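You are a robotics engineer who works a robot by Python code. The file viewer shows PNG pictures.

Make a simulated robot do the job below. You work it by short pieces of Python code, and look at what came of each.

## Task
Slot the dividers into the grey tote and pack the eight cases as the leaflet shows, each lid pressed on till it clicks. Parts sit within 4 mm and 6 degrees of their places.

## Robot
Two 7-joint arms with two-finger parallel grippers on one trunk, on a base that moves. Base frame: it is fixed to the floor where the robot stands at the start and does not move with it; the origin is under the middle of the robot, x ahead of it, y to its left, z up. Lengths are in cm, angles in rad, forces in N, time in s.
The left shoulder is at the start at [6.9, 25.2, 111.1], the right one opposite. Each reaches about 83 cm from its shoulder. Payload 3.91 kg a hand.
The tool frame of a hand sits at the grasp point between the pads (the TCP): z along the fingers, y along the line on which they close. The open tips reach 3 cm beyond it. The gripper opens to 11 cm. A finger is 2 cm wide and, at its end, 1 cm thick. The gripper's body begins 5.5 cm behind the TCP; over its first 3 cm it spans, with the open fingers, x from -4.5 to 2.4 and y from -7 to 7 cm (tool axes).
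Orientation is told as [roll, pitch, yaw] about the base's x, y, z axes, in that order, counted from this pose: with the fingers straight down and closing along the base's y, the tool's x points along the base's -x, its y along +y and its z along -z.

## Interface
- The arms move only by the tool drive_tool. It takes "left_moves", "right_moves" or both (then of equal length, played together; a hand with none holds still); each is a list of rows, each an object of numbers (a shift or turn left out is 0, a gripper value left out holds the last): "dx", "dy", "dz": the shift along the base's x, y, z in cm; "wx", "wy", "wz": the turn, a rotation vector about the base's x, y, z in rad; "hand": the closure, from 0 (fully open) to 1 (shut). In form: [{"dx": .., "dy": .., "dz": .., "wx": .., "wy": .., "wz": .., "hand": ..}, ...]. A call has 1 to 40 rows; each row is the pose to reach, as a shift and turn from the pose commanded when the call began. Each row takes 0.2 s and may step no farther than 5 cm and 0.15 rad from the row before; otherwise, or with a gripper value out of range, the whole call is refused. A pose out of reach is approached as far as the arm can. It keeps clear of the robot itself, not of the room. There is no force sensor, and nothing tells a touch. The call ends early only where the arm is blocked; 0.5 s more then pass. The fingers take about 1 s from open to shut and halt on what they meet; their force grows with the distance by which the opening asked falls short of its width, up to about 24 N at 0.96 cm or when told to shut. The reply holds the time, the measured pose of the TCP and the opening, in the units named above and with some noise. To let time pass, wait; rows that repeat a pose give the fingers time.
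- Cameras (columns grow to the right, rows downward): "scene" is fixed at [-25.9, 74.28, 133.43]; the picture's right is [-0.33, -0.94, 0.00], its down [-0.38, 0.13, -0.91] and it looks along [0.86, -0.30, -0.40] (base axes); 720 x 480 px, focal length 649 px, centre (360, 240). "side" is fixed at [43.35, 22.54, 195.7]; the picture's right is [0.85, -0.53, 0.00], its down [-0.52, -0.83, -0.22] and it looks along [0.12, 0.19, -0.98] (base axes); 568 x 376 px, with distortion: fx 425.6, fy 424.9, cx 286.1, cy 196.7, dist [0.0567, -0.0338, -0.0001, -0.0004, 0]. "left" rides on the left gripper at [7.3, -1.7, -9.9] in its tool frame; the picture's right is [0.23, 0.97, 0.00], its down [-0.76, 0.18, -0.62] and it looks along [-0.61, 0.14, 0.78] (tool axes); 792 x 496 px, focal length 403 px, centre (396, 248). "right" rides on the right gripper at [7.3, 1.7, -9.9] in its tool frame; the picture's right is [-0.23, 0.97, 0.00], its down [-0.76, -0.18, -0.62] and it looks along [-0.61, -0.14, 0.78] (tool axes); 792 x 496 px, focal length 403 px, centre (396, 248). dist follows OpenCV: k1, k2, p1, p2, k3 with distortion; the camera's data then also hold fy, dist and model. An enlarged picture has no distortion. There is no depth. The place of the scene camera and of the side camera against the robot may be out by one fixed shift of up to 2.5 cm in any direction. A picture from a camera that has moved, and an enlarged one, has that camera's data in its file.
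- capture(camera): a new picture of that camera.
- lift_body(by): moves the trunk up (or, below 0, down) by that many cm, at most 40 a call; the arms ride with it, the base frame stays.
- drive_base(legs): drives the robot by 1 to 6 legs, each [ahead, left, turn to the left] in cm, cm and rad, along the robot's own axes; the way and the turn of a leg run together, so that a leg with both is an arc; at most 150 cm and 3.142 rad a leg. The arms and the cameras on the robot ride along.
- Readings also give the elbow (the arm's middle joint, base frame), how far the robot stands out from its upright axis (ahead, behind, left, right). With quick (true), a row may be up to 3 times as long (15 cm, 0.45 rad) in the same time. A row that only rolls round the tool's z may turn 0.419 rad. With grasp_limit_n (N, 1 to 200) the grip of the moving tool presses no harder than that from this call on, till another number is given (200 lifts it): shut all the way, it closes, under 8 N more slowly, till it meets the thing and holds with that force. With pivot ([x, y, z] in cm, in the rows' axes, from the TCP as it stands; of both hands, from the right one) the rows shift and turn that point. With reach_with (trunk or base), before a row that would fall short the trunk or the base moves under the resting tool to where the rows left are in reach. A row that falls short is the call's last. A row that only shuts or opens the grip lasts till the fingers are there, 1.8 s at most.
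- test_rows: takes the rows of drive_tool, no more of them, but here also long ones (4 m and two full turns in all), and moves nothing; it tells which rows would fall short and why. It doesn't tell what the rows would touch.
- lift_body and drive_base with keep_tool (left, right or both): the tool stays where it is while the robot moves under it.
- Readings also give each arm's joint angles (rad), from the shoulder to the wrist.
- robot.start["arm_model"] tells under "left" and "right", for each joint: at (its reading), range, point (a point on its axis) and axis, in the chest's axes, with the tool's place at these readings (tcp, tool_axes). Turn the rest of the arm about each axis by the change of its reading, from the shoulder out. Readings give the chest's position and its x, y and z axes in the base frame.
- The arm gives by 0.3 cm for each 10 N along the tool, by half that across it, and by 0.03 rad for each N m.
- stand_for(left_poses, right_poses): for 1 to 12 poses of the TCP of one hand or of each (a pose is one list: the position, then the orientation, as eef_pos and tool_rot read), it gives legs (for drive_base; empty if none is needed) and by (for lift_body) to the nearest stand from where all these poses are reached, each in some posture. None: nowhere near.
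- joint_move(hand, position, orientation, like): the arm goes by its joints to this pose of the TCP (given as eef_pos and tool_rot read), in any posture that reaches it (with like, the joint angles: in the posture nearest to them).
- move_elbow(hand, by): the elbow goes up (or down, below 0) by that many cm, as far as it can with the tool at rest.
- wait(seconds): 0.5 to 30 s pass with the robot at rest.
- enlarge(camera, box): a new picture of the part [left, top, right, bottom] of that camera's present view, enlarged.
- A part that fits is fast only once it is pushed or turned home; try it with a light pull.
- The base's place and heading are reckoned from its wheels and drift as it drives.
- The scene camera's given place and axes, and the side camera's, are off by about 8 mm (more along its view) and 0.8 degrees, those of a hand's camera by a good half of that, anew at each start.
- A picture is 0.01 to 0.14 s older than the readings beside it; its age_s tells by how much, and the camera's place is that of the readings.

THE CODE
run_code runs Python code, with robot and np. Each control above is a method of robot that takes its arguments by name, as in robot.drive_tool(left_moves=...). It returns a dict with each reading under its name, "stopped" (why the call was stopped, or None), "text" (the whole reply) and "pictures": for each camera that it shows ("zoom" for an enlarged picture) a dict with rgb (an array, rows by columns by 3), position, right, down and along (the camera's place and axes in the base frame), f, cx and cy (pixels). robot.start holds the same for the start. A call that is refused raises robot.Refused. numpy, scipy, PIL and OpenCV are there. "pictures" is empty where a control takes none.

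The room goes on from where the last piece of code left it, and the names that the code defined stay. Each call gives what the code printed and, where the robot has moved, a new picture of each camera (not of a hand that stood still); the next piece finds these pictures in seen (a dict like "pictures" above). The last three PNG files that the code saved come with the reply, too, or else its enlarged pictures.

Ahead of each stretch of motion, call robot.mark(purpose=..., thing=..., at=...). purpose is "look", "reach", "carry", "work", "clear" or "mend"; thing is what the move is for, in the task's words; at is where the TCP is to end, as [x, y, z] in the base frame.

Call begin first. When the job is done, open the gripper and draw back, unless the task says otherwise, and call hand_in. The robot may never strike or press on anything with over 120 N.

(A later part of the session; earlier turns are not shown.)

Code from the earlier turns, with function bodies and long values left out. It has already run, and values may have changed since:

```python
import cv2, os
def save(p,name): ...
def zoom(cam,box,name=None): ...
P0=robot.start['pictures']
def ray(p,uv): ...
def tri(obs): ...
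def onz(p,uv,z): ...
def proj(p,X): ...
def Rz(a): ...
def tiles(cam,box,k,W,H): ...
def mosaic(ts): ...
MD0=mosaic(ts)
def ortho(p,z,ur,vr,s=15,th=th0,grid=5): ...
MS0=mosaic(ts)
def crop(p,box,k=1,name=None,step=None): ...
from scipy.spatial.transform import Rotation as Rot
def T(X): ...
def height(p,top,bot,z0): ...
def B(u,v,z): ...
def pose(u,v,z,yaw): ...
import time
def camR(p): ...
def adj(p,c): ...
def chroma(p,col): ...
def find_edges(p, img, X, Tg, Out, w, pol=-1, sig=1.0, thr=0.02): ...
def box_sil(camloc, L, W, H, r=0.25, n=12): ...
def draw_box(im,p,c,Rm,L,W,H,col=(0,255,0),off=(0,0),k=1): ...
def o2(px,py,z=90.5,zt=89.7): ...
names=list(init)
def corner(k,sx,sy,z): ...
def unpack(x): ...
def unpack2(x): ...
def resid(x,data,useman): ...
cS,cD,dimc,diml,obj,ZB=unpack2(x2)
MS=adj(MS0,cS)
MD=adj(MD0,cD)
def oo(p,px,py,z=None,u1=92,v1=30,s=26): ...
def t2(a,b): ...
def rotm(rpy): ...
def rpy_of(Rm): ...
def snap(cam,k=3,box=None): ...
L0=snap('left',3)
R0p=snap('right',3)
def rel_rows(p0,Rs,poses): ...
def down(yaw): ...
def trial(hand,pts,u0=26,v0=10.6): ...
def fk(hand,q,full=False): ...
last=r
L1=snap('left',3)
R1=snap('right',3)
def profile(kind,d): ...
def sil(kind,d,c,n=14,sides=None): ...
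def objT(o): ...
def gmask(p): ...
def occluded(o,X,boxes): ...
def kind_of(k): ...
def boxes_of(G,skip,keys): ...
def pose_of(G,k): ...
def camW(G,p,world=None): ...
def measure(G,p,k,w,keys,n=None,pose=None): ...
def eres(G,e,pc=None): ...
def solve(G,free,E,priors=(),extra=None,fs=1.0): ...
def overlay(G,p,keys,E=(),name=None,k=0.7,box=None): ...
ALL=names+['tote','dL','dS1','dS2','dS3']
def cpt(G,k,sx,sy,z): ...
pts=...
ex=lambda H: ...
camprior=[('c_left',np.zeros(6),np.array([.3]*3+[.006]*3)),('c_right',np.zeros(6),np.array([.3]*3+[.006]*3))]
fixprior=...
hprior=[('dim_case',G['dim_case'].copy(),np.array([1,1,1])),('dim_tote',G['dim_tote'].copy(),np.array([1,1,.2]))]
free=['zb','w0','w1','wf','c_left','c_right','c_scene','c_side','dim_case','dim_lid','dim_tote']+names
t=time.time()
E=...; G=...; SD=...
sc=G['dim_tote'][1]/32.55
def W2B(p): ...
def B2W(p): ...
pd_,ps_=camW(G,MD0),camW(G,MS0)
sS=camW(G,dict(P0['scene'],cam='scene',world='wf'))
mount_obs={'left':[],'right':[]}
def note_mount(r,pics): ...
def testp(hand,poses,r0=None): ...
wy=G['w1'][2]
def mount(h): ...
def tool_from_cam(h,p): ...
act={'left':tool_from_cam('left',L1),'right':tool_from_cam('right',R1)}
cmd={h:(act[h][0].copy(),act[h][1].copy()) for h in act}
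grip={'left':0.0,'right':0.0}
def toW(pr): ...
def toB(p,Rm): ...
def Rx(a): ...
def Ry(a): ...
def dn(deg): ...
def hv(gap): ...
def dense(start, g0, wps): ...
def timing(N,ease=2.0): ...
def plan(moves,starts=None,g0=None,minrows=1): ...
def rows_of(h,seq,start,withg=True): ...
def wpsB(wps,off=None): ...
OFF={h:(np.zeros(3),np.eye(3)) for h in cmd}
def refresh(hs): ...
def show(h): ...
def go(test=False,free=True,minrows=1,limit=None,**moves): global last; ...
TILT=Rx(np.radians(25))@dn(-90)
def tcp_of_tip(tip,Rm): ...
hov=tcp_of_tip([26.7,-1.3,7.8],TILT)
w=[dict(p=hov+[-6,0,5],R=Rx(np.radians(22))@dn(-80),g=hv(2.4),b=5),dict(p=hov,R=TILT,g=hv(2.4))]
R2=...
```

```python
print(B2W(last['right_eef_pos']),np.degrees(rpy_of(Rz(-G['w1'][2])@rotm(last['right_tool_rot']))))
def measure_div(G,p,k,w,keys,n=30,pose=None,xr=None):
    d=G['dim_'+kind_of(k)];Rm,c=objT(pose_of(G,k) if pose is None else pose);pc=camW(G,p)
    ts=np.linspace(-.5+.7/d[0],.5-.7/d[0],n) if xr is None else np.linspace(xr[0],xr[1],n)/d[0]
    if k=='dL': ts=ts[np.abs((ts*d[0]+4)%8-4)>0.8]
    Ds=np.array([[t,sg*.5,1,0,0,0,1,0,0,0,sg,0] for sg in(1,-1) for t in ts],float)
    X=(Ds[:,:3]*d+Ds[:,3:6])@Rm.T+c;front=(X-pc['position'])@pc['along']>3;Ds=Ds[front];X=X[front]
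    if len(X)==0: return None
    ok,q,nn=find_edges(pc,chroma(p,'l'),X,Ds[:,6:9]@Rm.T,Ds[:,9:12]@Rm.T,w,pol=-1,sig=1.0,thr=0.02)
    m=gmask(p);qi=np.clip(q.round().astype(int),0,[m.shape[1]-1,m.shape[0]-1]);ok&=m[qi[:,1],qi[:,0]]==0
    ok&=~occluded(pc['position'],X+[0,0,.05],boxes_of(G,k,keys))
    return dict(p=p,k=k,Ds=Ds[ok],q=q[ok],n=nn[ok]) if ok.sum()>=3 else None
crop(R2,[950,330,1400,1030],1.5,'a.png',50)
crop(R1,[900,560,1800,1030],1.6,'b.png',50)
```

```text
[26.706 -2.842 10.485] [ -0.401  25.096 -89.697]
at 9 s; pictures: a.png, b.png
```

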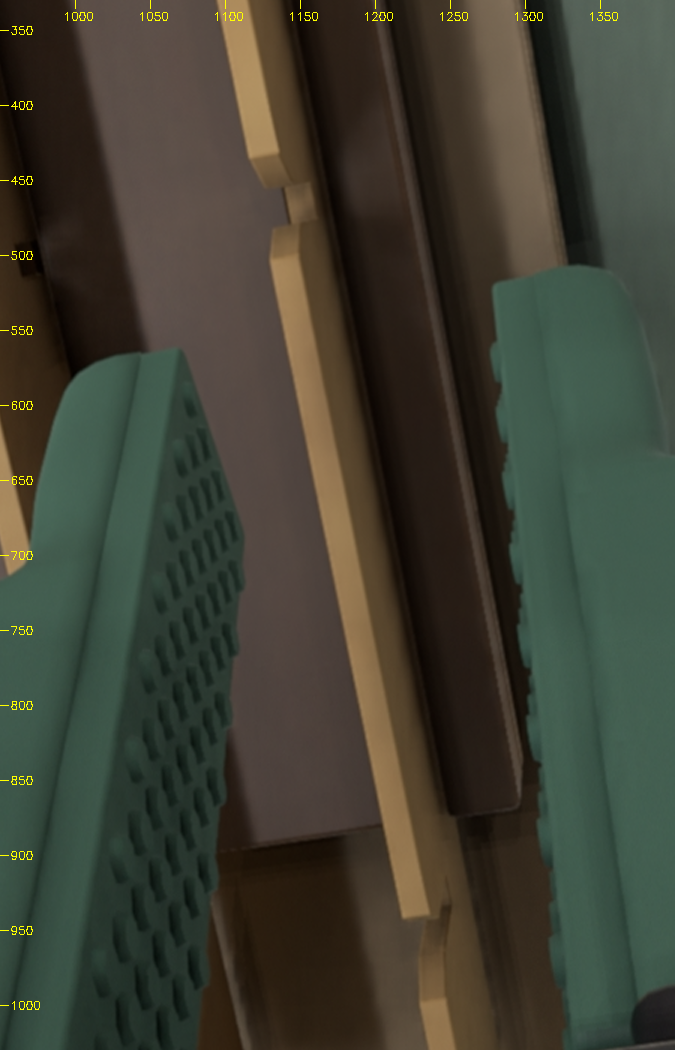

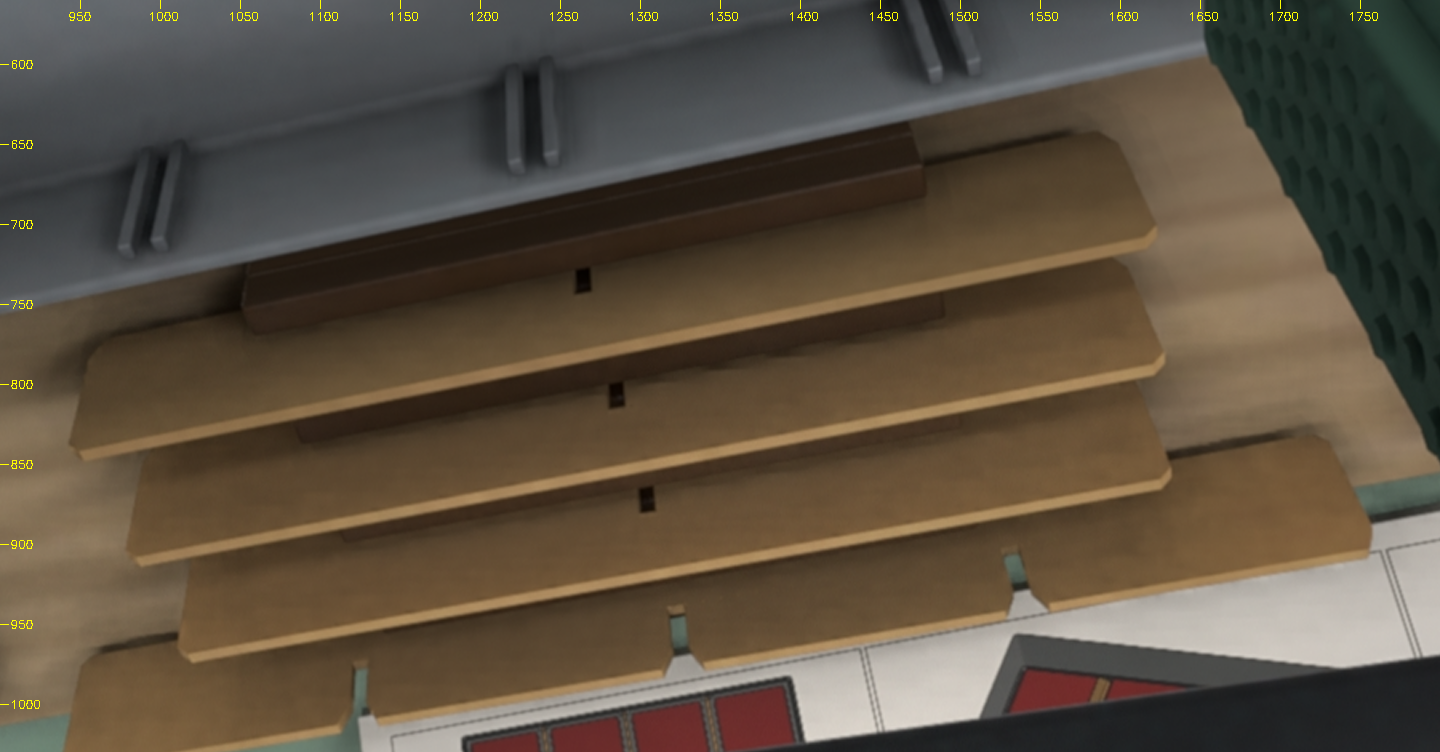

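```python
for i in range(3):
    last=robot.wait(seconds=0.5);refresh(['right']);p,Rm=toW(act['right'])
    print(last['time_s'],B2W(last['right_eef_pos']),np.degrees(rpy_of(Rz(-G['w1'][2])@rotm(last['right_tool_rot']))).round(2),p,np.degrees(rpy_of(Rm)).round(2),last['right_joint angles'],last['chest position'],last['right_finger_gap'])
p=robot.capture(camera='right')['pictures']['right']
print(p['position'],R2['position'])
```

```text
10.0 [26.692 -2.824 10.475] [ -0.4   24.92 -90.1 ] [26.788 -2.885 10.488] [ -0.35  25.11 -90.19] [2.105, 0.101, -1.463, 0.787, -1.279, 1.408, -0.935] [23.44, 22.53, 111.79] 2.39
10.5 [26.692 -2.824 10.485] [ -0.4   24.92 -90.1 ] [26.779 -2.89  10.508] [ -0.34  25.11 -90.14] [2.105, 0.103, -1.463, 0.787, -1.279, 1.408, -0.935] [23.44, 22.53, 111.79] 2.39
11.0 [26.688 -2.833 10.485] [ -0.4   24.92 -90.1 ] [26.788 -2.894 10.507] [ -0.34  25.12 -90.14] [2.105, 0.103, -1.463, 0.787, -1.279, 1.408, -0.935] [23.44, 22.53, 111.79] 2.39
[ 80.05  48.16 109.55] [ 80.05  48.08 109.47]
at 11 s; pictures: scene, side
```

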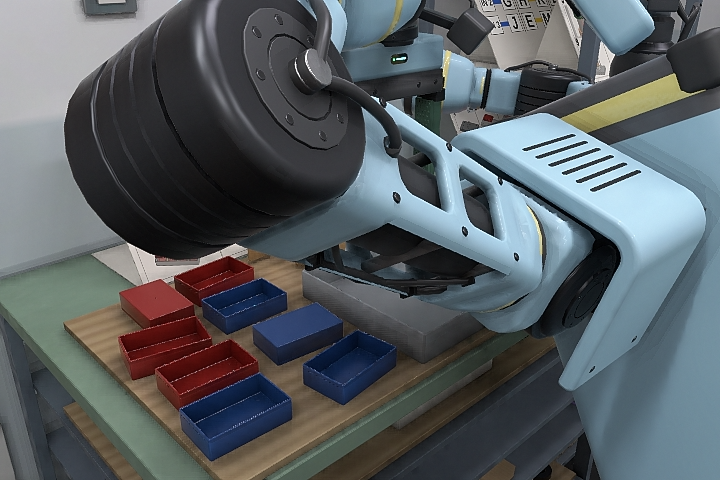

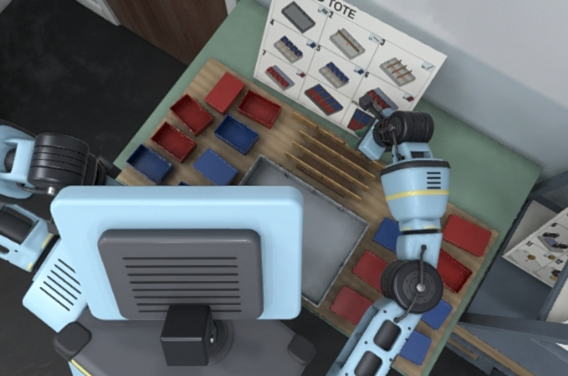

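```python
R2old=R2;R2=snap('right',3)
G['pitch']=np.array([8.1])
def vcam(G,p): return camW(G,p)
_camW0=camW
def camW(G,p,world=None):
    q=_camW0(G,p,world);k=p.get('vk')
    if k and k in G:
        c=G[k];q['position']=q['position']+c[:3];Rc=Rot.from_rotvec(c[3:]).as_matrix()@camR(q);q['right'],q['down'],q['along']=Rc.T
    return q
def dpt(G,k,x,y,z):
    Rm,c=objT(pose_of(G,k));return Rm@np.array([x,y,z])+c
crop(R2,[950,330,1400,1030],1.5,'a.png',50)
save(cv2.resize(R2['rgb'],None,fx=.7,fy=.7,interpolation=cv2.INTER_AREA),'b.png')
```

```text
at 11 s; pictures: a.png, b.png
```

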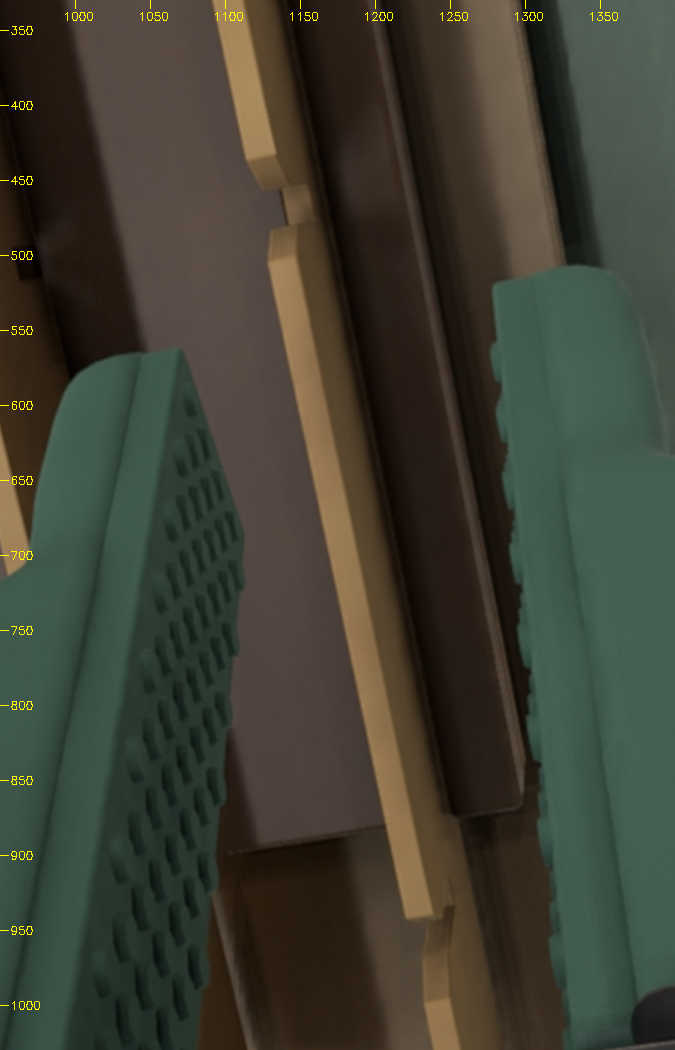

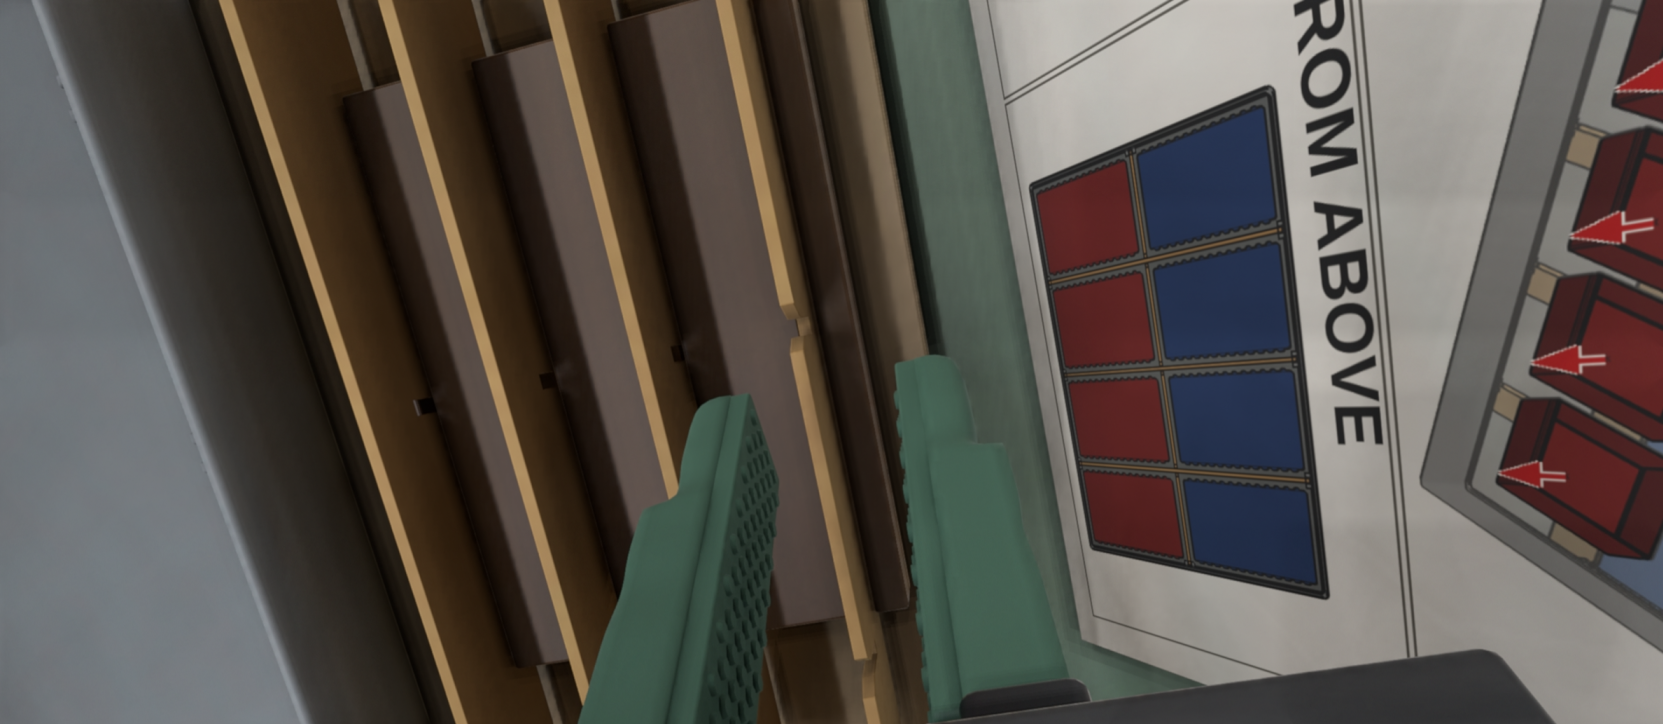

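```python
G.update(nw=np.array([.47]),nz=np.array([1.95]),rib=np.array([11.8,.36,4.0]),tip=np.array([.8,.08,3.0]))
def camT(G,p):
    h=p['cam'];t,Rm=mount(h);c=G['c_'+h];q=dict(p);q['position']=t+Rm@c[:3];q['right'],q['down'],q['along']=(Rm@Rot.from_rotvec(c[3:]).as_matrix()).T;return q
NL=lambda i,s:(lambda H:dpt(H,'dL',i*H['pitch'][0]+s*H['nw'][0],0,H['dim_long'][2]))
NS=lambda k,s:(lambda H:dpt(H,k,0,s*.15,H['nz'][0]))
RB=lambda i,s:(lambda H:np.array([H['rib'][0],i*H['pitch'][0]+s*H['rib'][1],H['rib'][2]]))
def od(p0,px,py): return proj(p0,B(92-py/26,30-px/26,ZB+4.5))[0]
PTS=[(R2,NL(0,1),(1123.5,434)),(R2,NL(0,-1),(1138,501.5)),(R2,NL(-1,1),(1229,941)),(R2,NL(-1,-1),(1241.5,995.5)),
(R2,NS('dS1',-1),(593,583)),(R2,NS('dS2',-1),(771.5,545)),(R2,NS('dS3',-1),(961,506)),
(R1,NL(0,-1),(1315,980.6)),(R1,NL(0,1),(1342,977)),(R1,NL(1,-1),(1529.4,945.6)),(R1,NL(1,1),(1556,939.4)),(R1,NL(-1,-1),(1112.5,1016)),(R1,NL(-1,1),(1137,1011)),
(R1,NS('dS1',1),(1265,742.5)),(R1,NS('dS2',1),(1285.6,814.4)),(R1,NS('dS3',1),(1304.4,880)),
(R1,RB(0,-1),(1222.5,663.7)),(R1,RB(0,1),(1244.4,659.4)),(R1,RB(1,-1),(1485,607.5)),(R1,RB(1,1),(1508,603)),(R1,RB(-1,-1),(978.7,715.6)),(R1,RB(-1,1),(1000,712.5)),
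(MD0,NL(1,1),od(MD,281,95)),(MD0,NL(1,-1),od(MD,304,95)),(MD0,NL(0,1),od(MD,491,95)),(MS0,NL(1,1),od(MS,272,102)),(MS0,NL(1,-1),od(MS,298,102)),(MS0,NL(0,1),od(MS,482,102)),
(MD0,RB(0,1),od(MD,497,481)),(MD0,RB(0,-1),od(MD,516,481)),(MS0,RB(0,1),od(MS,468,503)),(MS0,RB(0,-1),od(MS,485,503))]
TP=[(R2,-1,2.39,(1070,563)),(R2,1,2.39,(1278,520)),(R1,-1,10.98,(519/.7,441/.7)),(R1,1,10.98,(1158/.7,311/.7)),(L1,-1,11.02,(516/.7,269/.7)),(L1,1,11.02,(1189/.7,414/.7))]
def ex(H):
    cams={};o=[]
    for p,f,q in PTS:
        if id(p) not in cams: cams[id(p)]=camW(H,p)
        o.append((proj(cams[id(p)],f(H))[0]-q)/1.0)
    for p,s,g,q in TP:
        t=H['tip'];o.append((proj(camT(H,p),[t[0],s*(g/2+t[1]),t[2]])[0]-q)/2)
    return np.concatenate(o)
VS=[]
def addview(p,name):
    p['vk']='v_'+name;G[p['vk']]=np.zeros(6);VS.append(p['vk'])
for p,n in((R1,'R1'),(R2,'R2'),(L1,'L1'),(L0,'L0'),(R0p,'R0')): addview(p,n)
def vprior(): return [(k,np.zeros(6),np.array([.05]*3+[.0015]*3)) for k in VS]
DV=['dL','dS1','dS2','dS3']
G['hdiv']=np.array([3.9]);pri2=[('tip',np.array([.85,.08,3.0]),np.array([.2,.1,.1])),('dim_long',np.array([32,.3,3.95]),np.array([.5,.05,.01])),('dim_short',np.array([23.3,.3,3.95]),np.array([.5,.05,.01]))]
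free=['zb','w0','w1','wf','c_left','c_right','c_scene','c_side','dim_case','dim_lid','dim_tote','zrack','pitch','nw','nz','rib','tip','dim_long','dim_short']
t=time.time()
G,SD=solve(G,free+DV+VS+names,E,camprior+fixprior+hprior+pri2+vprior(),ex)
print(ex(G).round(1),time.time()-t)
for w in (4,2.5):
    E=[e for e in E if e['k'][0]!='d']
    for p in (MS0,MD0,R1,R2):
        for k in DV:
            e=measure_div(G,p,k,w,ALL)
            if e: E.append(e)
    G,SD=solve(G,free+DV+VS+names,E,camprior+fixprior+hprior+pri2+vprior(),ex)
for k in free+DV+VS: print(k,G[k],SD[k])
overlay(G,R2,ALL,E,name='a.png');
```

```text
[ 0.1  0.2 -0.4 -0.5  0.5 -0.4 -0.4  0.5 -0.   0.   0.  -0.  -0.   0.   0.2  0.2 -1.3 -0.6  0.6 -1.5  1.   0.1  0.2 -0.6 -0.3  0.3  0.   0.  -0.  -0.1  0.   0.1  0.1
  0.3 -0.  -0.1 -0.6 -0.5 -0.1 -1.1  0.3  1.5 -0.7  0.1  0.1 -0.9  1.9  0.3 -0.5 -1.   0.9 -0.4  0.2 -0.2 -0.5  0.1 -0.8 -0.7 -1.7 -1.2 -0.5  0.3  0.3 -0.   0.3 -0.3
  0.2  0.6  0.3 -1.2  0.2  1.  -0.6 -0.2  0.1 -0.2] 31.975722312927246
zb [87.127] [0.098]
w0 [52.999 36.052  0.429] [0.086 0.067 0.002]
w1 [53.484 36.554  0.436] [0.049 0.038 0.001]
wf [52.183 35.485  0.428] [0.01 0.01 0.  ]
c_left [-0.361 -0.135  0.484 -0.003 -0.003 -0.002] [0.028 0.069 0.097 0.001 0.001 0.001]
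c_right [-0.02  -0.508 -0.282  0.001 -0.001 -0.008] [0.029 0.066 0.092 0.001 0.001 0.001]
c_scene [-0.28  -0.155 -1.08  -0.003 -0.006 -0.005] [0.034 0.09  0.133 0.    0.    0.   ]
c_side [ 0.374  0.186  0.297  0.003 -0.002  0.001] [0.07  0.089 0.155 0.001 0.001 0.   ]
dim_case [10.191  6.499  2.753] [0.014 0.01  0.007]
dim_lid [10.661  6.746  2.062] [0.016 0.011 0.007]
dim_tote [24.152 32.97   4.343] [0.033 0.045 0.01 ]
zrack [0.421] [0.012]
pitch [8.11] [0.015]
nw [0.493] [0.006]
nz [2.085] [0.02]
rib [11.458  0.349  3.891] [0.023 0.011 0.022]
tip [1.008 0.074 2.987] [0.069 0.02  0.088]
dim_long [32.     0.303  3.951] [0.5   0.005 0.008]
dim_short [23.3    0.321  3.949] [0.5   0.004 0.008]
dL [26.29   0.062  1.571] [0.036 0.013 0.001]
dS1 [16.086  0.05   1.571] [0.023 0.02  0.001]
dS2 [19.514  0.046  1.667] [0.028 0.019 0.002]
dS3 [22.923  0.028  1.679] [0.033 0.019 0.002]
v_R1 [-0.011 -0.095 -0.015 -0.003  0.001  0.001] [0.04  0.038 0.032 0.001 0.001 0.001]
v_R2 [-0.009  0.027  0.01  -0.     0.    -0.   ] [0.048 0.046 0.038 0.001 0.001 0.001]
v_L1 [ 0.02   0.068  0.01  -0.001  0.    -0.   ] [0.042 0.042 0.034 0.001 0.001 0.001]
v_L0 [ 0.029 -0.02  -0.024  0.001 -0.001  0.001] [0.043 0.044 0.034 0.001 0.001 0.001]
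v_R0 [-0.029  0.02   0.02   0.001 -0.    -0.   ] [0.043 0.044 0.039 0.001 0.001 0.001]
at 11 s; pictures: a.png
```

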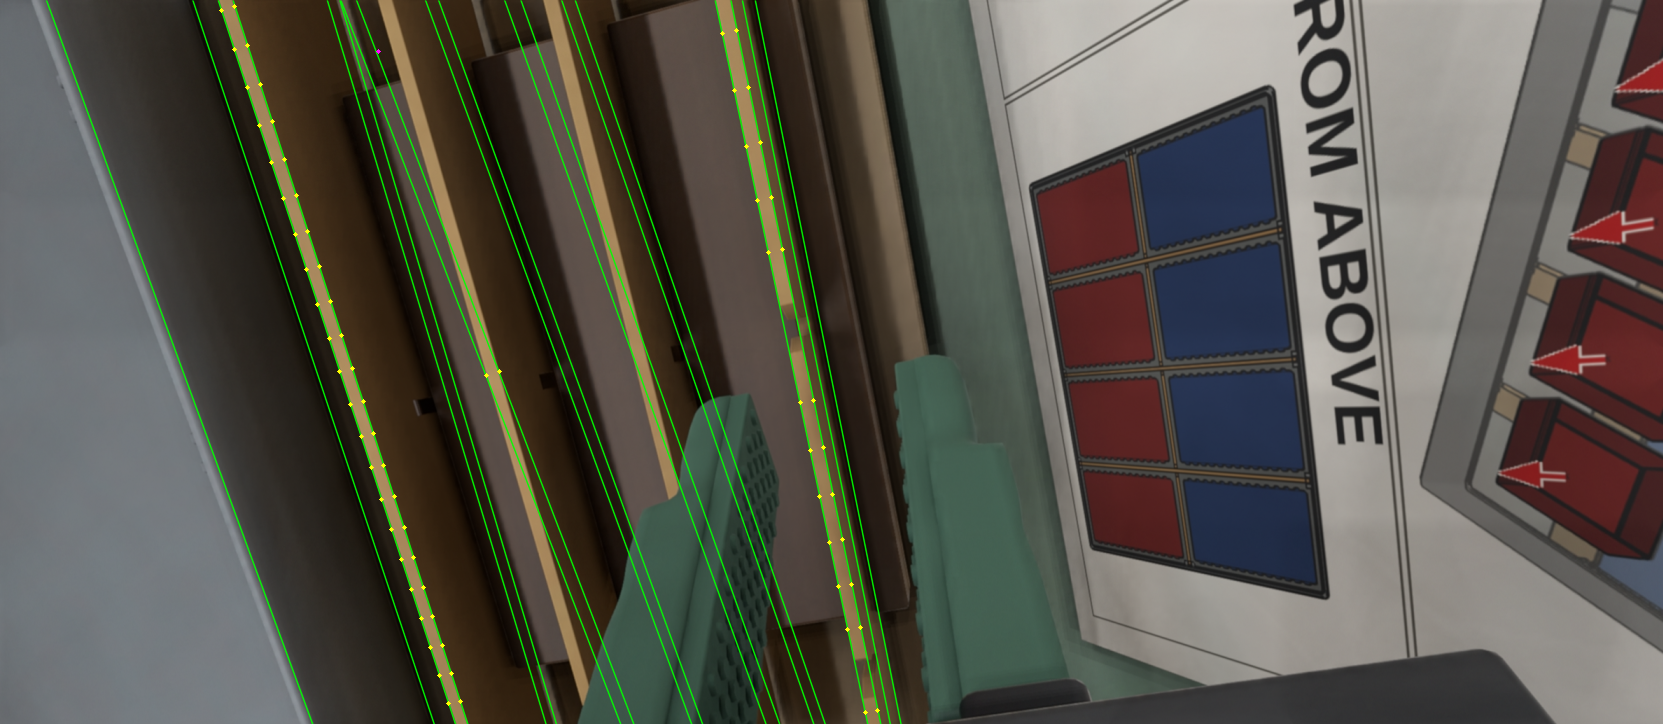

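```python
for k in('dS2','dS3'): G[k][2]=np.pi/2
for w in (4,2.5):
    E=[e for e in E if e['k'] not in('dS2','dS3')]
    for p in (MS0,MD0,R1,R2):
        for k in('dS2','dS3'):
            e=measure_div(G,p,k,w,ALL)
            if e: E.append(e)
    G,SD=solve(G,['dS2','dS3'],[e for e in E if e['k'] in('dS2','dS3')],[],ex)
print(G['dS2'],G['dS3'])
def settle(*hs,upd=True):
    global last
    last=robot.wait(seconds=0.5);refresh(hs)
    for h in hs:
        if upd: OFF[h]=(cmd[h][0]-act[h][0],cmd[h][1]@act[h][1].T)
        show(h)
OFF['right']=(cmd['right'][0]-act['right'][0],cmd['right'][1]@act['right'][1].T);show('right')
gp=tcp_of_tip([G['dL'][0],G['dL'][1]-1.3,2.7],TILT)
robot.mark(purpose='reach',thing='long divider',at=W2B(gp).tolist())
go(right=[dict(p=gp+[0,0,2.5],R=TILT,g=hv(2.0),v=2.5,b=1.5),dict(p=gp,R=TILT,g=hv(1.6),v=1.5)])
settle('right')
R3=snap('right',3);addview(R3,'R3');overlay(G,R3,DV,name='a.png');
```

```text
[19.489  0.053  1.571] [22.892  0.038  1.571]
right act W [27.209 -3.125 10.396] rpy [ -0.34  25.12 -90.24] act-cmd [ 0.087 -0.326 -0.011] [0.12 0.31 0.  ] gap 2.39 q [2.105, 0.103, -1.463, 0.787, -1.279, 1.408, -0.935]
rows 5 t 12.5 chest [23.44, 22.53, 111.79]
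right act W [26.246 -2.366  5.175] rpy [  0.31  24.95 -89.95] act-cmd [ 0.043 -0.187 -0.255] [ 0.07  0.03 -0.08] gap 1.63 q [2.025, 0.134, -1.492, 0.888, -1.325, 1.307, -0.901]
right act W [26.249 -2.378  5.185] rpy [  0.3   24.96 -89.96] act-cmd [ 0.046 -0.198 -0.245] [ 0.08  0.04 -0.09] gap 1.63 q [2.025, 0.134, -1.492, 0.888, -1.325, 1.307, -0.901]
at 13 s; pictures: scene, right, side, a.png
```

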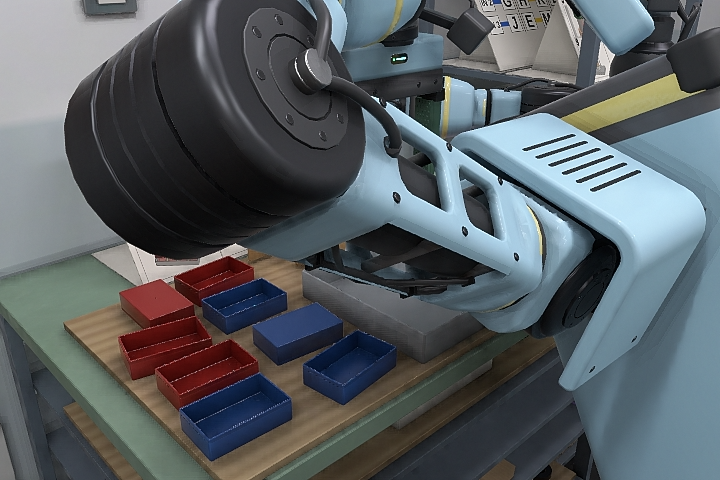

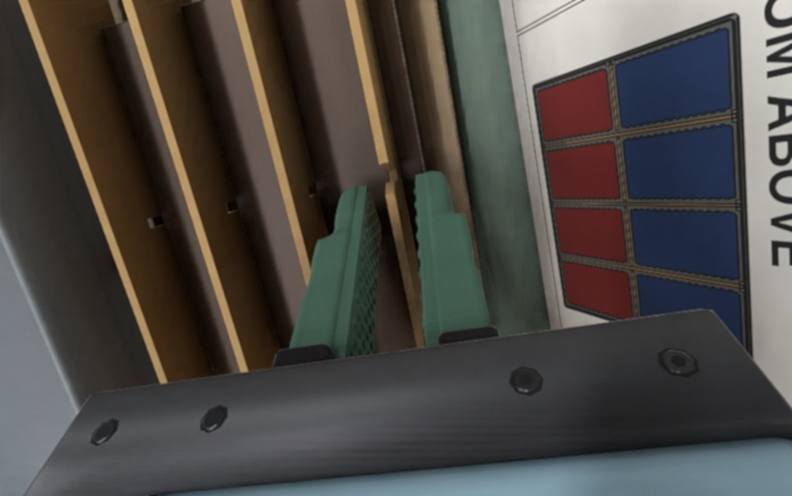

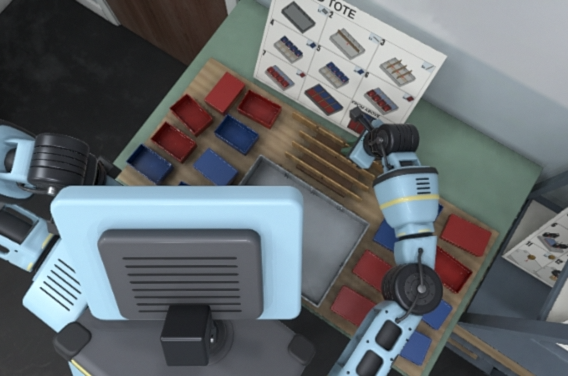

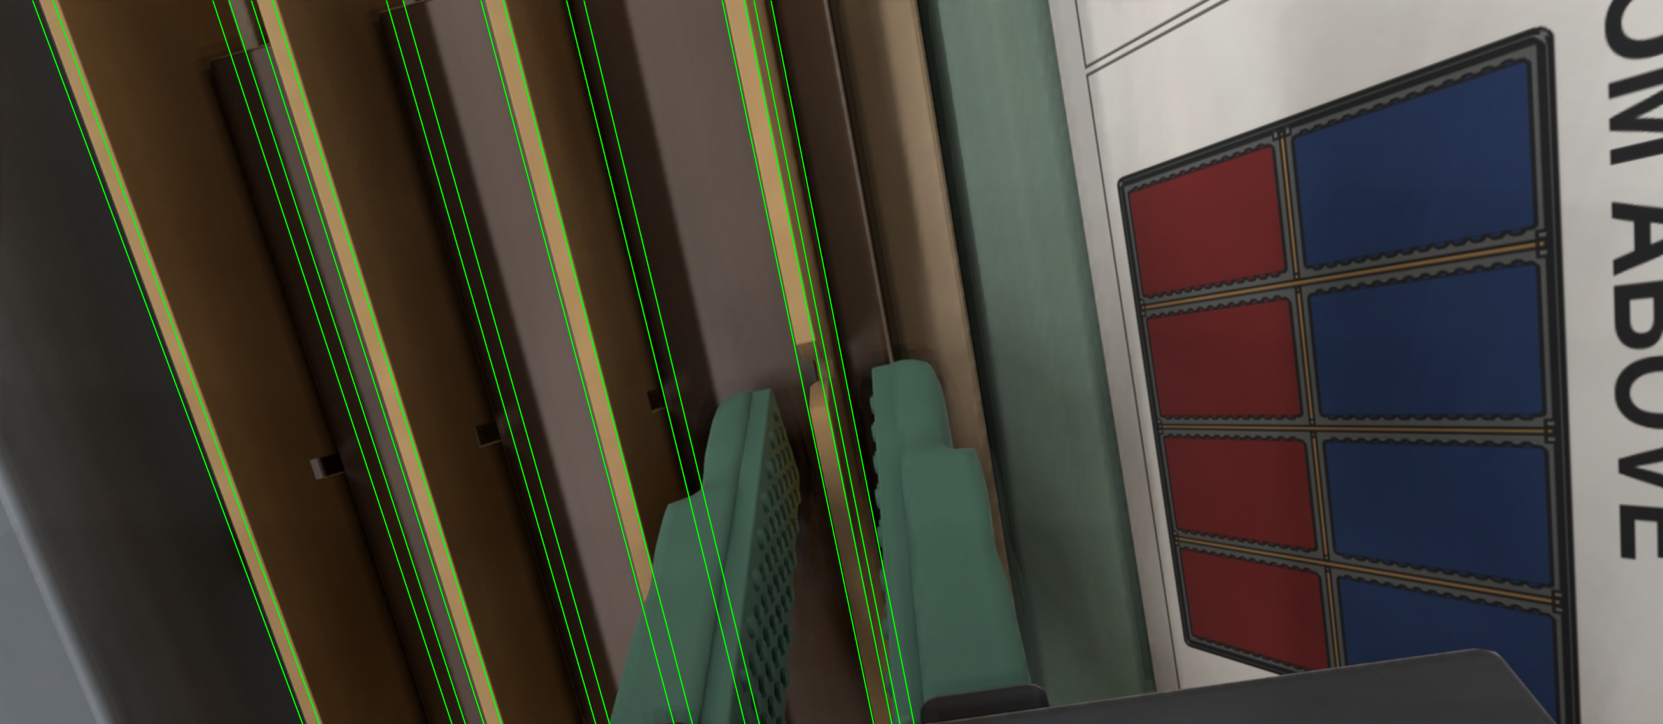

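```python
def fingers(h,g,limit=None):
    global last
    kw={h+'_moves':[dict(hand=float(g))]}
    if limit: kw['grasp_limit_n']=limit
    last=robot.drive_tool(**kw);grip[h]=float(g);refresh([h])
    if last['stopped']: print('STOPPED',last['stopped'])
    show(h)
for k in DV:
    e=measure_div(G,R3,k,6,ALL)
    if e: E.append(e)
fingers('right',1.0)
p,Rm=toW(act['right'])
# divider pose in the tool frame, first guess
Rd,cd=objT(pose_of(G,'dL'));INH={'right':(Rm.T@(np.array([p[0],cd[1],cd[2]])-p),Rm.T@Rd)}
def tool_for(h,c,Ro):
    t,Rr=INH[h];Rt=Ro@Rr.T;return np.array(c,float)-Rt@t,Rt
pt,Rt=tool_for('right',[0,0,5.3],Rz(np.pi/2))
robot.mark(purpose='carry',thing='long divider',at=W2B(pt-[0,0,5.0]).tolist())
go(right=[dict(p=p+[0,0,2.0],v=1.2,b=0.5),dict(p=p+[0,0,6.6],v=2.5,b=1.8),dict(p=pt+[3,0,1.3],R=Rt,b=3),dict(p=pt,R=Rt,v=2.0)])
settle('right')
R4=snap('right',3);addview(R4,'R4')
p,Rm=toW(act['right']);G['dL_0']=G['dL'].copy()
def held_pose(h):
    p,Rm=toW(act[h]);t,Rr=INH[h];return np.r_[p+Rm@t,Rot.from_matrix(Rm@Rr).as_euler('xyz')]
Gt=dict(G);Gt['dL']=held_pose('right');print(Gt['dL'])
overlay(Gt,R4,['tote','dL'],name='a.png');
```

```text
right act W [26.251 -2.376  5.184] rpy [  0.31  24.97 -89.98] act-cmd [ 0.047 -0.197 -0.246] [ 0.09  0.03 -0.11] gap 0.27 q [2.025, 0.134, -1.492, 0.888, -1.325, 1.307, -0.901]
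rows 12 t 16.5 chest [23.39, 22.47, 112.05]
right act W [-0.095 -2.27  10.256] rpy [  0.24  24.97 -90.04] act-cmd [-0.049 -0.029 -0.053] [ 0.09  0.1  -0.12] gap 0.25 q [2.129, 0.539, -1.513, 2.152, -1.492, 1.182, 0.005]
right act W [-0.134 -2.273 10.245] rpy [  0.27  24.97 -90.  ] act-cmd [-0.088 -0.032 -0.064] [ 0.09  0.08 -0.09] gap 0.25 q [2.129, 0.539, -1.513, 2.154, -1.494, 1.182, 0.007]
[-0.137  0.166  5.482  0.001 -0.     1.571]
at 17 s; pictures: scene, right, side, a.png
```

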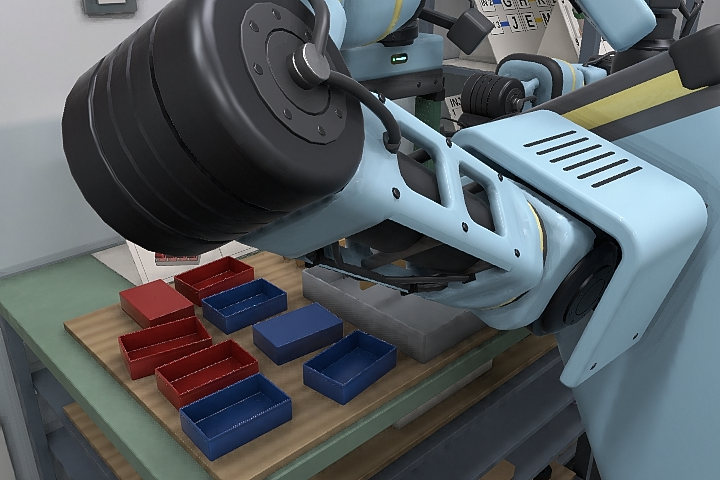

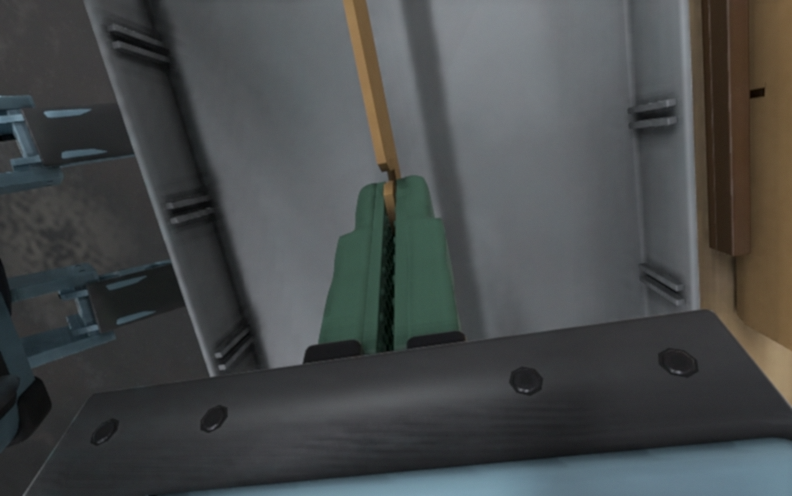

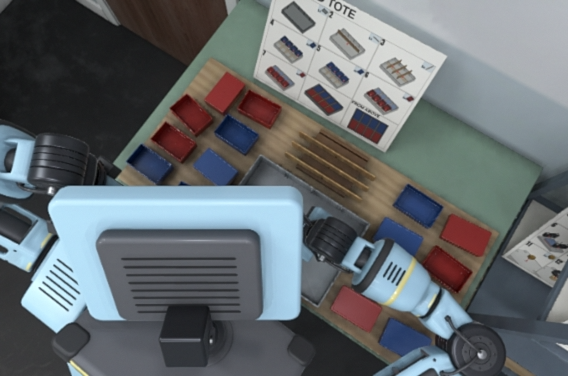

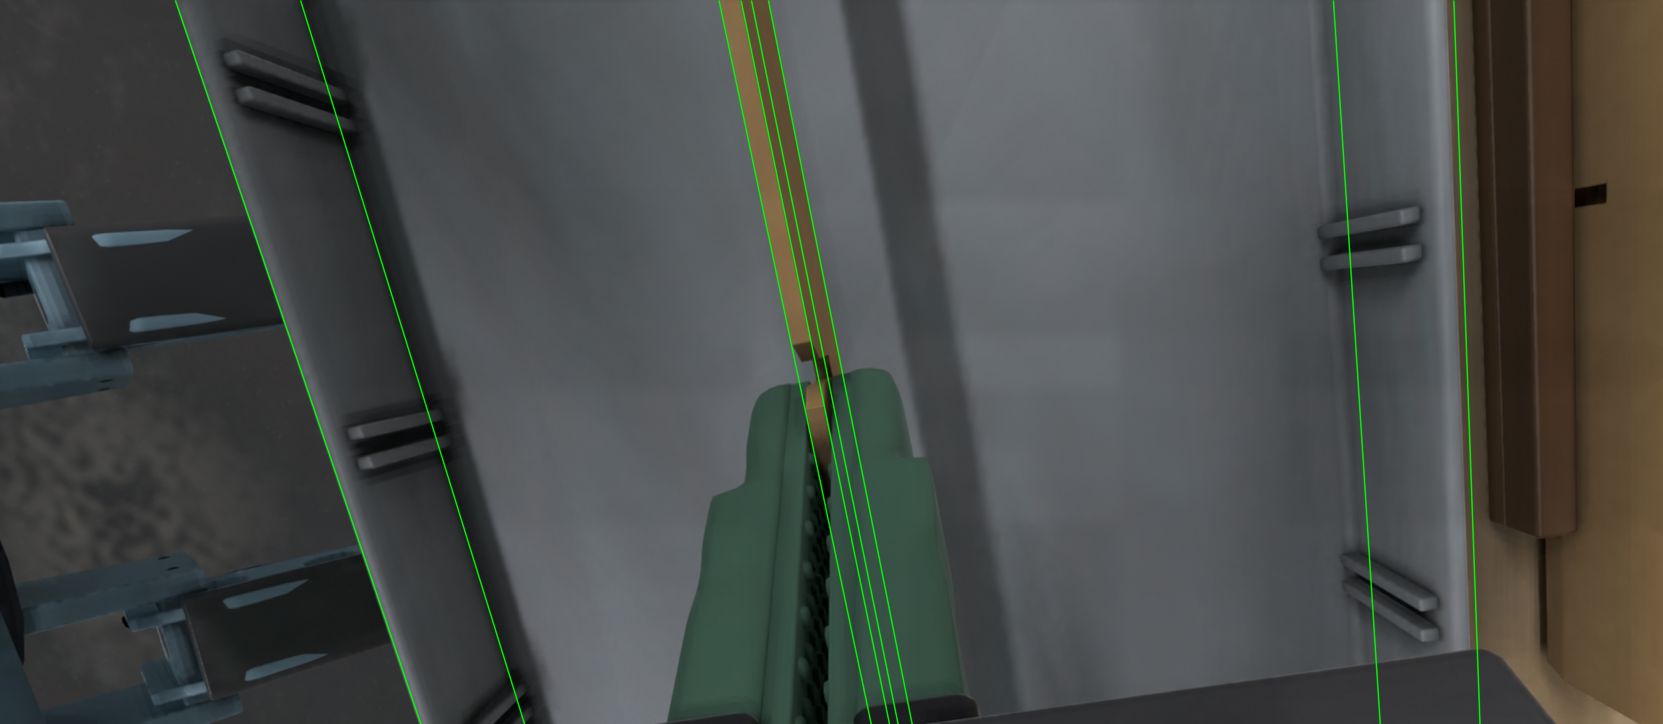

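```python
def zoom_at(cam,X,k,world=None,name=None):
    p=robot.capture(camera=cam)['pictures'][cam];p['cam']=cam;p['world']=world or ('wf' if cam in('scene','side') else 'w1')
    H,W=p['rgb'].shape[:2];u,v=proj(camW(G,p),X)[0];w,h=W/k,H/k
    u=np.clip(u,w/2,W-w/2);v=np.clip(v,h/2,H-h/2)
    z=zoom(cam,[float(u-w/2),float(v-h/2),float(u+w/2),float(v+h/2)]);z['cx']-=.5;z['cy']-=.5;z['cam']=cam;z['world']=p['world']
    if name: save(z,name)
    return z
z1=zoom_at('side',[0,-14,5],6);z2=zoom_at('left',[0,14,6],4);z3=zoom_at('scene',[0,15,5],6)
ims=[overlay(Gt,z,['dL'],k=1.0) for z in(z1,z2,z3)]
save(np.vstack([cv2.resize(i,(792,int(792*i.shape[0]/i.shape[1]))) for i in ims]),'a.png')
def multi(p,cs,half=50,k=4,name=None,marks=None):
    ims=[]
    for j,c in enumerate(cs):
        b=[int(c[0]-half),int(c[1]-half),int(c[0]+half),int(c[1]+half)];im=crop(p,b,k,None,20)
        for m in (marks if marks is not None else []):
            x,y=(m[0]-b[0])*k+(k-1)/2,(m[1]-b[1])*k+(k-1)/2
            if 0<x<2*half*k and 0<y<2*half*k: cv2.drawMarker(im,(int(round(x)),int(round(y))),(255,0,0),cv2.MARKER_CROSS,9,1)
        ims.append(im)
    im=np.hstack(ims)
    if name: save(im,name)
    return im
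RB2=lambda e,i,s:(lambda H:np.array([e*H['rib'][0],i*H['pitch'][0]+s*H['rib'][1],H['rib'][2]]))
pc=camW(G,R4);sel=[(-1,1),(-1,0),(1,0),(1,-1)]
mk=[proj(pc,RB2(e,i,s)(G))[0] for e,i in sel for s in(1,-1)];print(np.array(mk).round(1))
multi(R4,[(mk[2*j]+mk[2*j+1])/2 for j in range(4)],name='b.png',marks=mk);
```

```text
[[ 345.5   99.7]
 [ 361.8  149.5]
 [ 520.   630.4]
 [ 533.6  671.7]
 [2018.6  321.1]
 [2021.1  373. ]
 [2045.1  871.2]
 [2047.2  913.6]]
at 17 s; pictures: a.png, b.png
```

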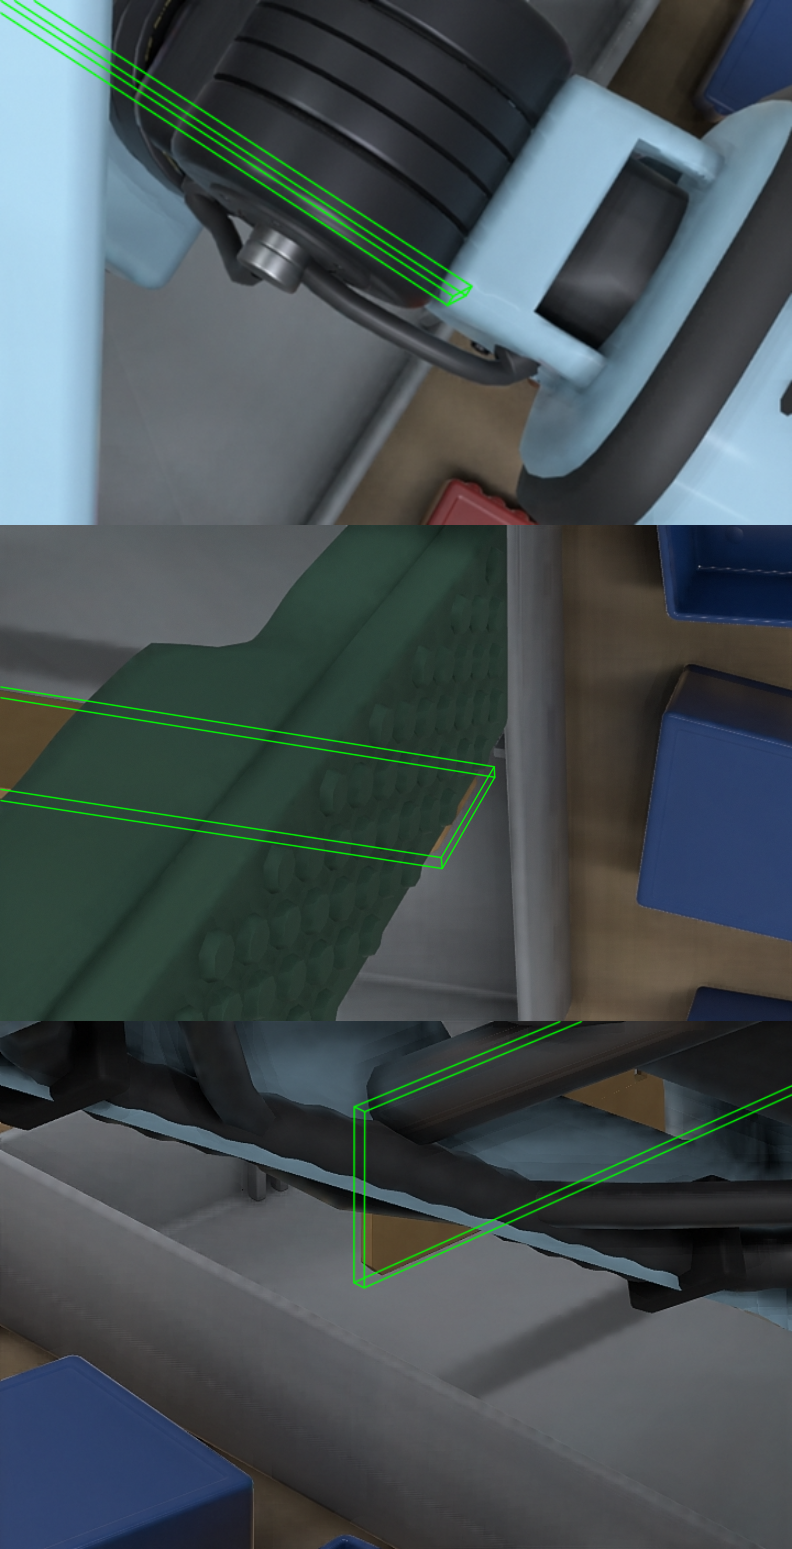

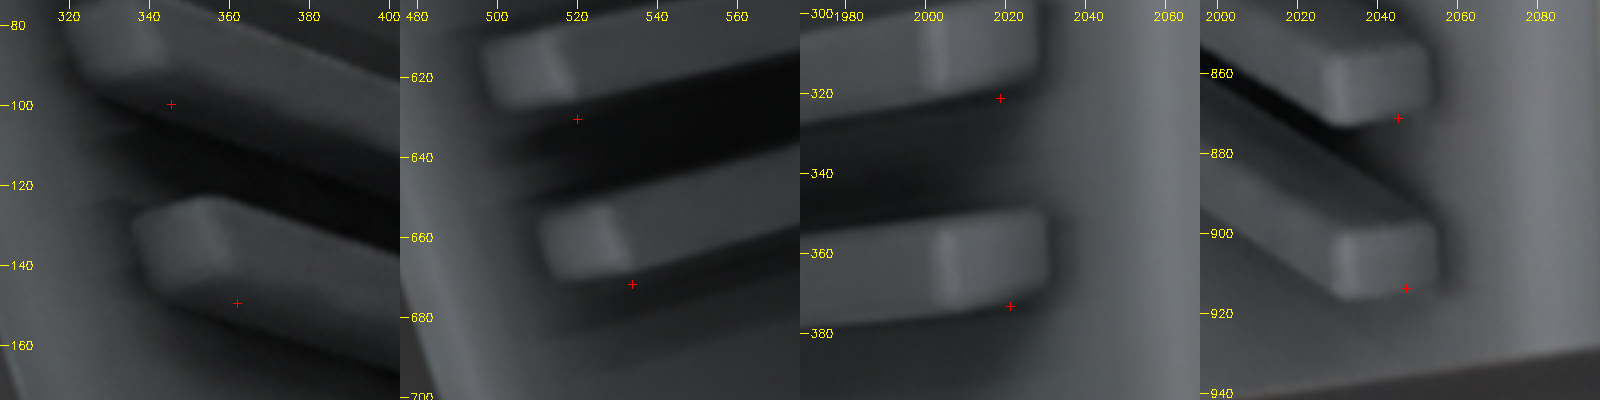

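```python
for (e,i,s),q in zip([(-1,1,1),(-1,1,-1),(-1,0,1),(-1,0,-1),(1,0,1),(1,0,-1),(1,-1,1),(1,-1,-1)],[(332,83),(348,135),(507,618.5),(521.5,661.5),(2014,307),(2017,361.5),(2040,863),(2042,907)]):
    PTS.append((R4,RB2(e,i,s),q))
G['dim_long'][0]=31.7;pri2[1]=('dim_long',np.array([31.7,.3,3.95]),np.array([.1,.05,.01]))
G,SD=solve(G,['v_R4','v_R3'],[e for e in E if e['p'] is R3],vprior(),ex);print(G['v_R4'],G['v_R3'])
def measure_tote_l(G,p,w,sides,keys=('tote',),pol=-1,n=60):
    d=G['dim_tote'];pc=camW(G,p);Ds=sil('tote',d,pc['position'],n,sides);X=Ds[:,:3]*d+Ds[:,3:6]
    fr=(X-pc['position'])@pc['along']>3;Ds=Ds[fr];X=X[fr]
    ok,q,nn=find_edges(pc,chroma(p,'l'),X,Ds[:,6:9],Ds[:,9:12],w,pol=pol,sig=1.2,thr=.015)
    m=gmask(p);qi=np.clip(q.round().astype(int),0,[m.shape[1]-1,m.shape[0]-1]);ok&=m[qi[:,1],qi[:,0]]==0
    return dict(p=p,k='tote',Ds=Ds[ok],q=q[ok],n=nn[ok]) if ok.sum()>=3 else None
e=measure(G,R4,'tote',8,['tote'],n=60);E.append(e);print(eres(G,e).round(1))
for p in (R2,R3):
    e=measure(G,p,'tote',6,['tote'],n=60)
    if e: print(eres(G,e).round(1))
t=time.time()
free=['zb','w0','w1','c_left','c_right','c_scene','c_side','dim_case','dim_lid','dim_tote','zrack','pitch','nw','nz','rib','tip','dim_long','dim_short']
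G,SD=solve(G,free+DV+VS+names,E,camprior+fixprior+hprior+pri2+vprior(),ex);print(time.time()-t)
for k in free+DV+VS: print(k,G[k],SD[k])
print(ex(G).round(1))
```

```text
[ 0.074 -0.163 -0.078 -0.001 -0.001  0.002] [-0.01  -0.     0.071 -0.     0.     0.001]
[0.8 0.7 0.8 0.4 0.5 0.8 0.9 0.9 0.9 0.8 1.  1.2 1.3 1.4 1.3 1.2 1.3 1.6 1.8 1.7 1.5 1.8 1.9 1.9 1.9 1.6 2.3 2.9]
[-0.1 -0.1 -0.   0.1  0.3  5.8  6.1  0.4  0.1  5.9  0.2  0.3  0.1 -0.2  0.1  0.3  0.1  0.4  0.5  0.5  0.6  0.6  0.5  0.7  0.5  0.8  0.6  1. ]
[4.4 4.5 4.6 4.5 4.5 4.5 4.6 6.1 5.7 5.  4.7 4.5 4.3 4.5 4.3 4.3 4.4 4.4 4.3 4.4 4.3 4.3 4.3 4.2 4.2 4.3 4.1 4.1 4.1 4.1]
22.41546082496643
zb [87.208] [0.089]
w0 [53.055 36.03   0.428] [0.075 0.063 0.002]
w1 [53.469 36.573  0.435] [0.035 0.035 0.001]
c_left [-0.358 -0.052  0.449 -0.003 -0.004 -0.001] [0.027 0.06  0.091 0.001 0.001 0.001]
c_right [ 0.01  -0.424 -0.339  0.001 -0.002 -0.008] [0.024 0.056 0.085 0.001 0.001 0.001]
c_scene [-0.283 -0.229 -1.108 -0.003 -0.006 -0.005] [0.03  0.083 0.115 0.    0.    0.   ]
c_side [ 0.368  0.167  0.219  0.003 -0.002  0.001] [0.069 0.087 0.143 0.001 0.001 0.   ]
dim_case [10.191  6.499  2.753] [0.012 0.009 0.007]
dim_lid [10.661  6.746  2.063] [0.014 0.009 0.007]
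dim_tote [24.149 32.97   4.344] [0.027 0.037 0.009]
zrack [0.42] [0.011]
pitch [8.114] [0.012]
nw [0.493] [0.006]
nz [2.074] [0.02]
rib [11.46   0.359  3.912] [0.017 0.005 0.019]
tip [0.957 0.082 2.924] [0.054 0.02  0.086]
dim_long [31.7    0.298  3.95 ] [0.1   0.004 0.008]
dim_short [23.299  0.314  3.95 ] [0.5   0.002 0.008]
dL [26.29   0.057  1.571] [0.03  0.012 0.001]
dS1 [16.086  0.042  1.571] [0.018 0.02  0.001]
dS2 [19.49   0.044  1.571] [0.022 0.019 0.001]
dS3 [22.894  0.029  1.571] [0.025 0.019 0.001]
v_R1 [-0.041 -0.076 -0.029 -0.003  0.001  0.   ] [0.038 0.037 0.028 0.001 0.001 0.001]
v_R2 [-0.017  0.067  0.001 -0.     0.    -0.001] [0.035 0.04  0.029 0.001 0.001 0.001]
v_L1 [ 0.017  0.103  0.009 -0.     0.    -0.001] [0.041 0.041 0.034 0.001 0.001 0.001]
v_L0 [ 0.036 -0.018 -0.025  0.001 -0.001  0.001] [0.043 0.044 0.034 0.001 0.001 0.001]
v_R0 [-0.036  0.018  0.015  0.001 -0.    -0.   ] [0.043 0.044 0.038 0.001 0.001 0.001]
v_R3 [-0.025 -0.     0.071 -0.     0.     0.001] [0.034 0.05  0.029 0.001 0.001 0.001]
v_R4 [ 0.065 -0.093 -0.042 -0.    -0.001  0.001] [0.035 0.037 0.027 0.001 0.001 0.001]
[-0.4 -0.1 -0.9 -0.7  0.  -0.2 -0.9  0.8 -0.1 -0.   0.3  0.1 -1.2  0.5  0.  -0.1 -1.5 -0.9  0.6 -1.8  1.  -0.2 -0.2 -1.  -0.7 -0.1 -0.2 -0.1  0.4 -0.3  0.4 -0.6 -0.2
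  0.8  0.3  0.2 -0.6 -0.1  0.5 -0.8 -0.3  2.  -0.7  0.5 -0.2 -0.6  1.7  0.6 -0.7 -0.6  1.1 -0.2  0.4  0.   0.   0.3 -1.  -0.9 -1.4 -1.2 -0.8 -0.3  0.5 -0.8 -0.1  0.1
  0.9 -0.3  1.   0.1  0.6 -0.2  0.2  0.8 -0.2  0.1  0.4 -0.5  0.4 -0.6  0.1 -0.3  0.2  0.5  0.5 -1.1 -0.1  0.9 -0.9 -0.   0.  -0.5]
at 17 s; pictures: none, as the robot has not moved
```

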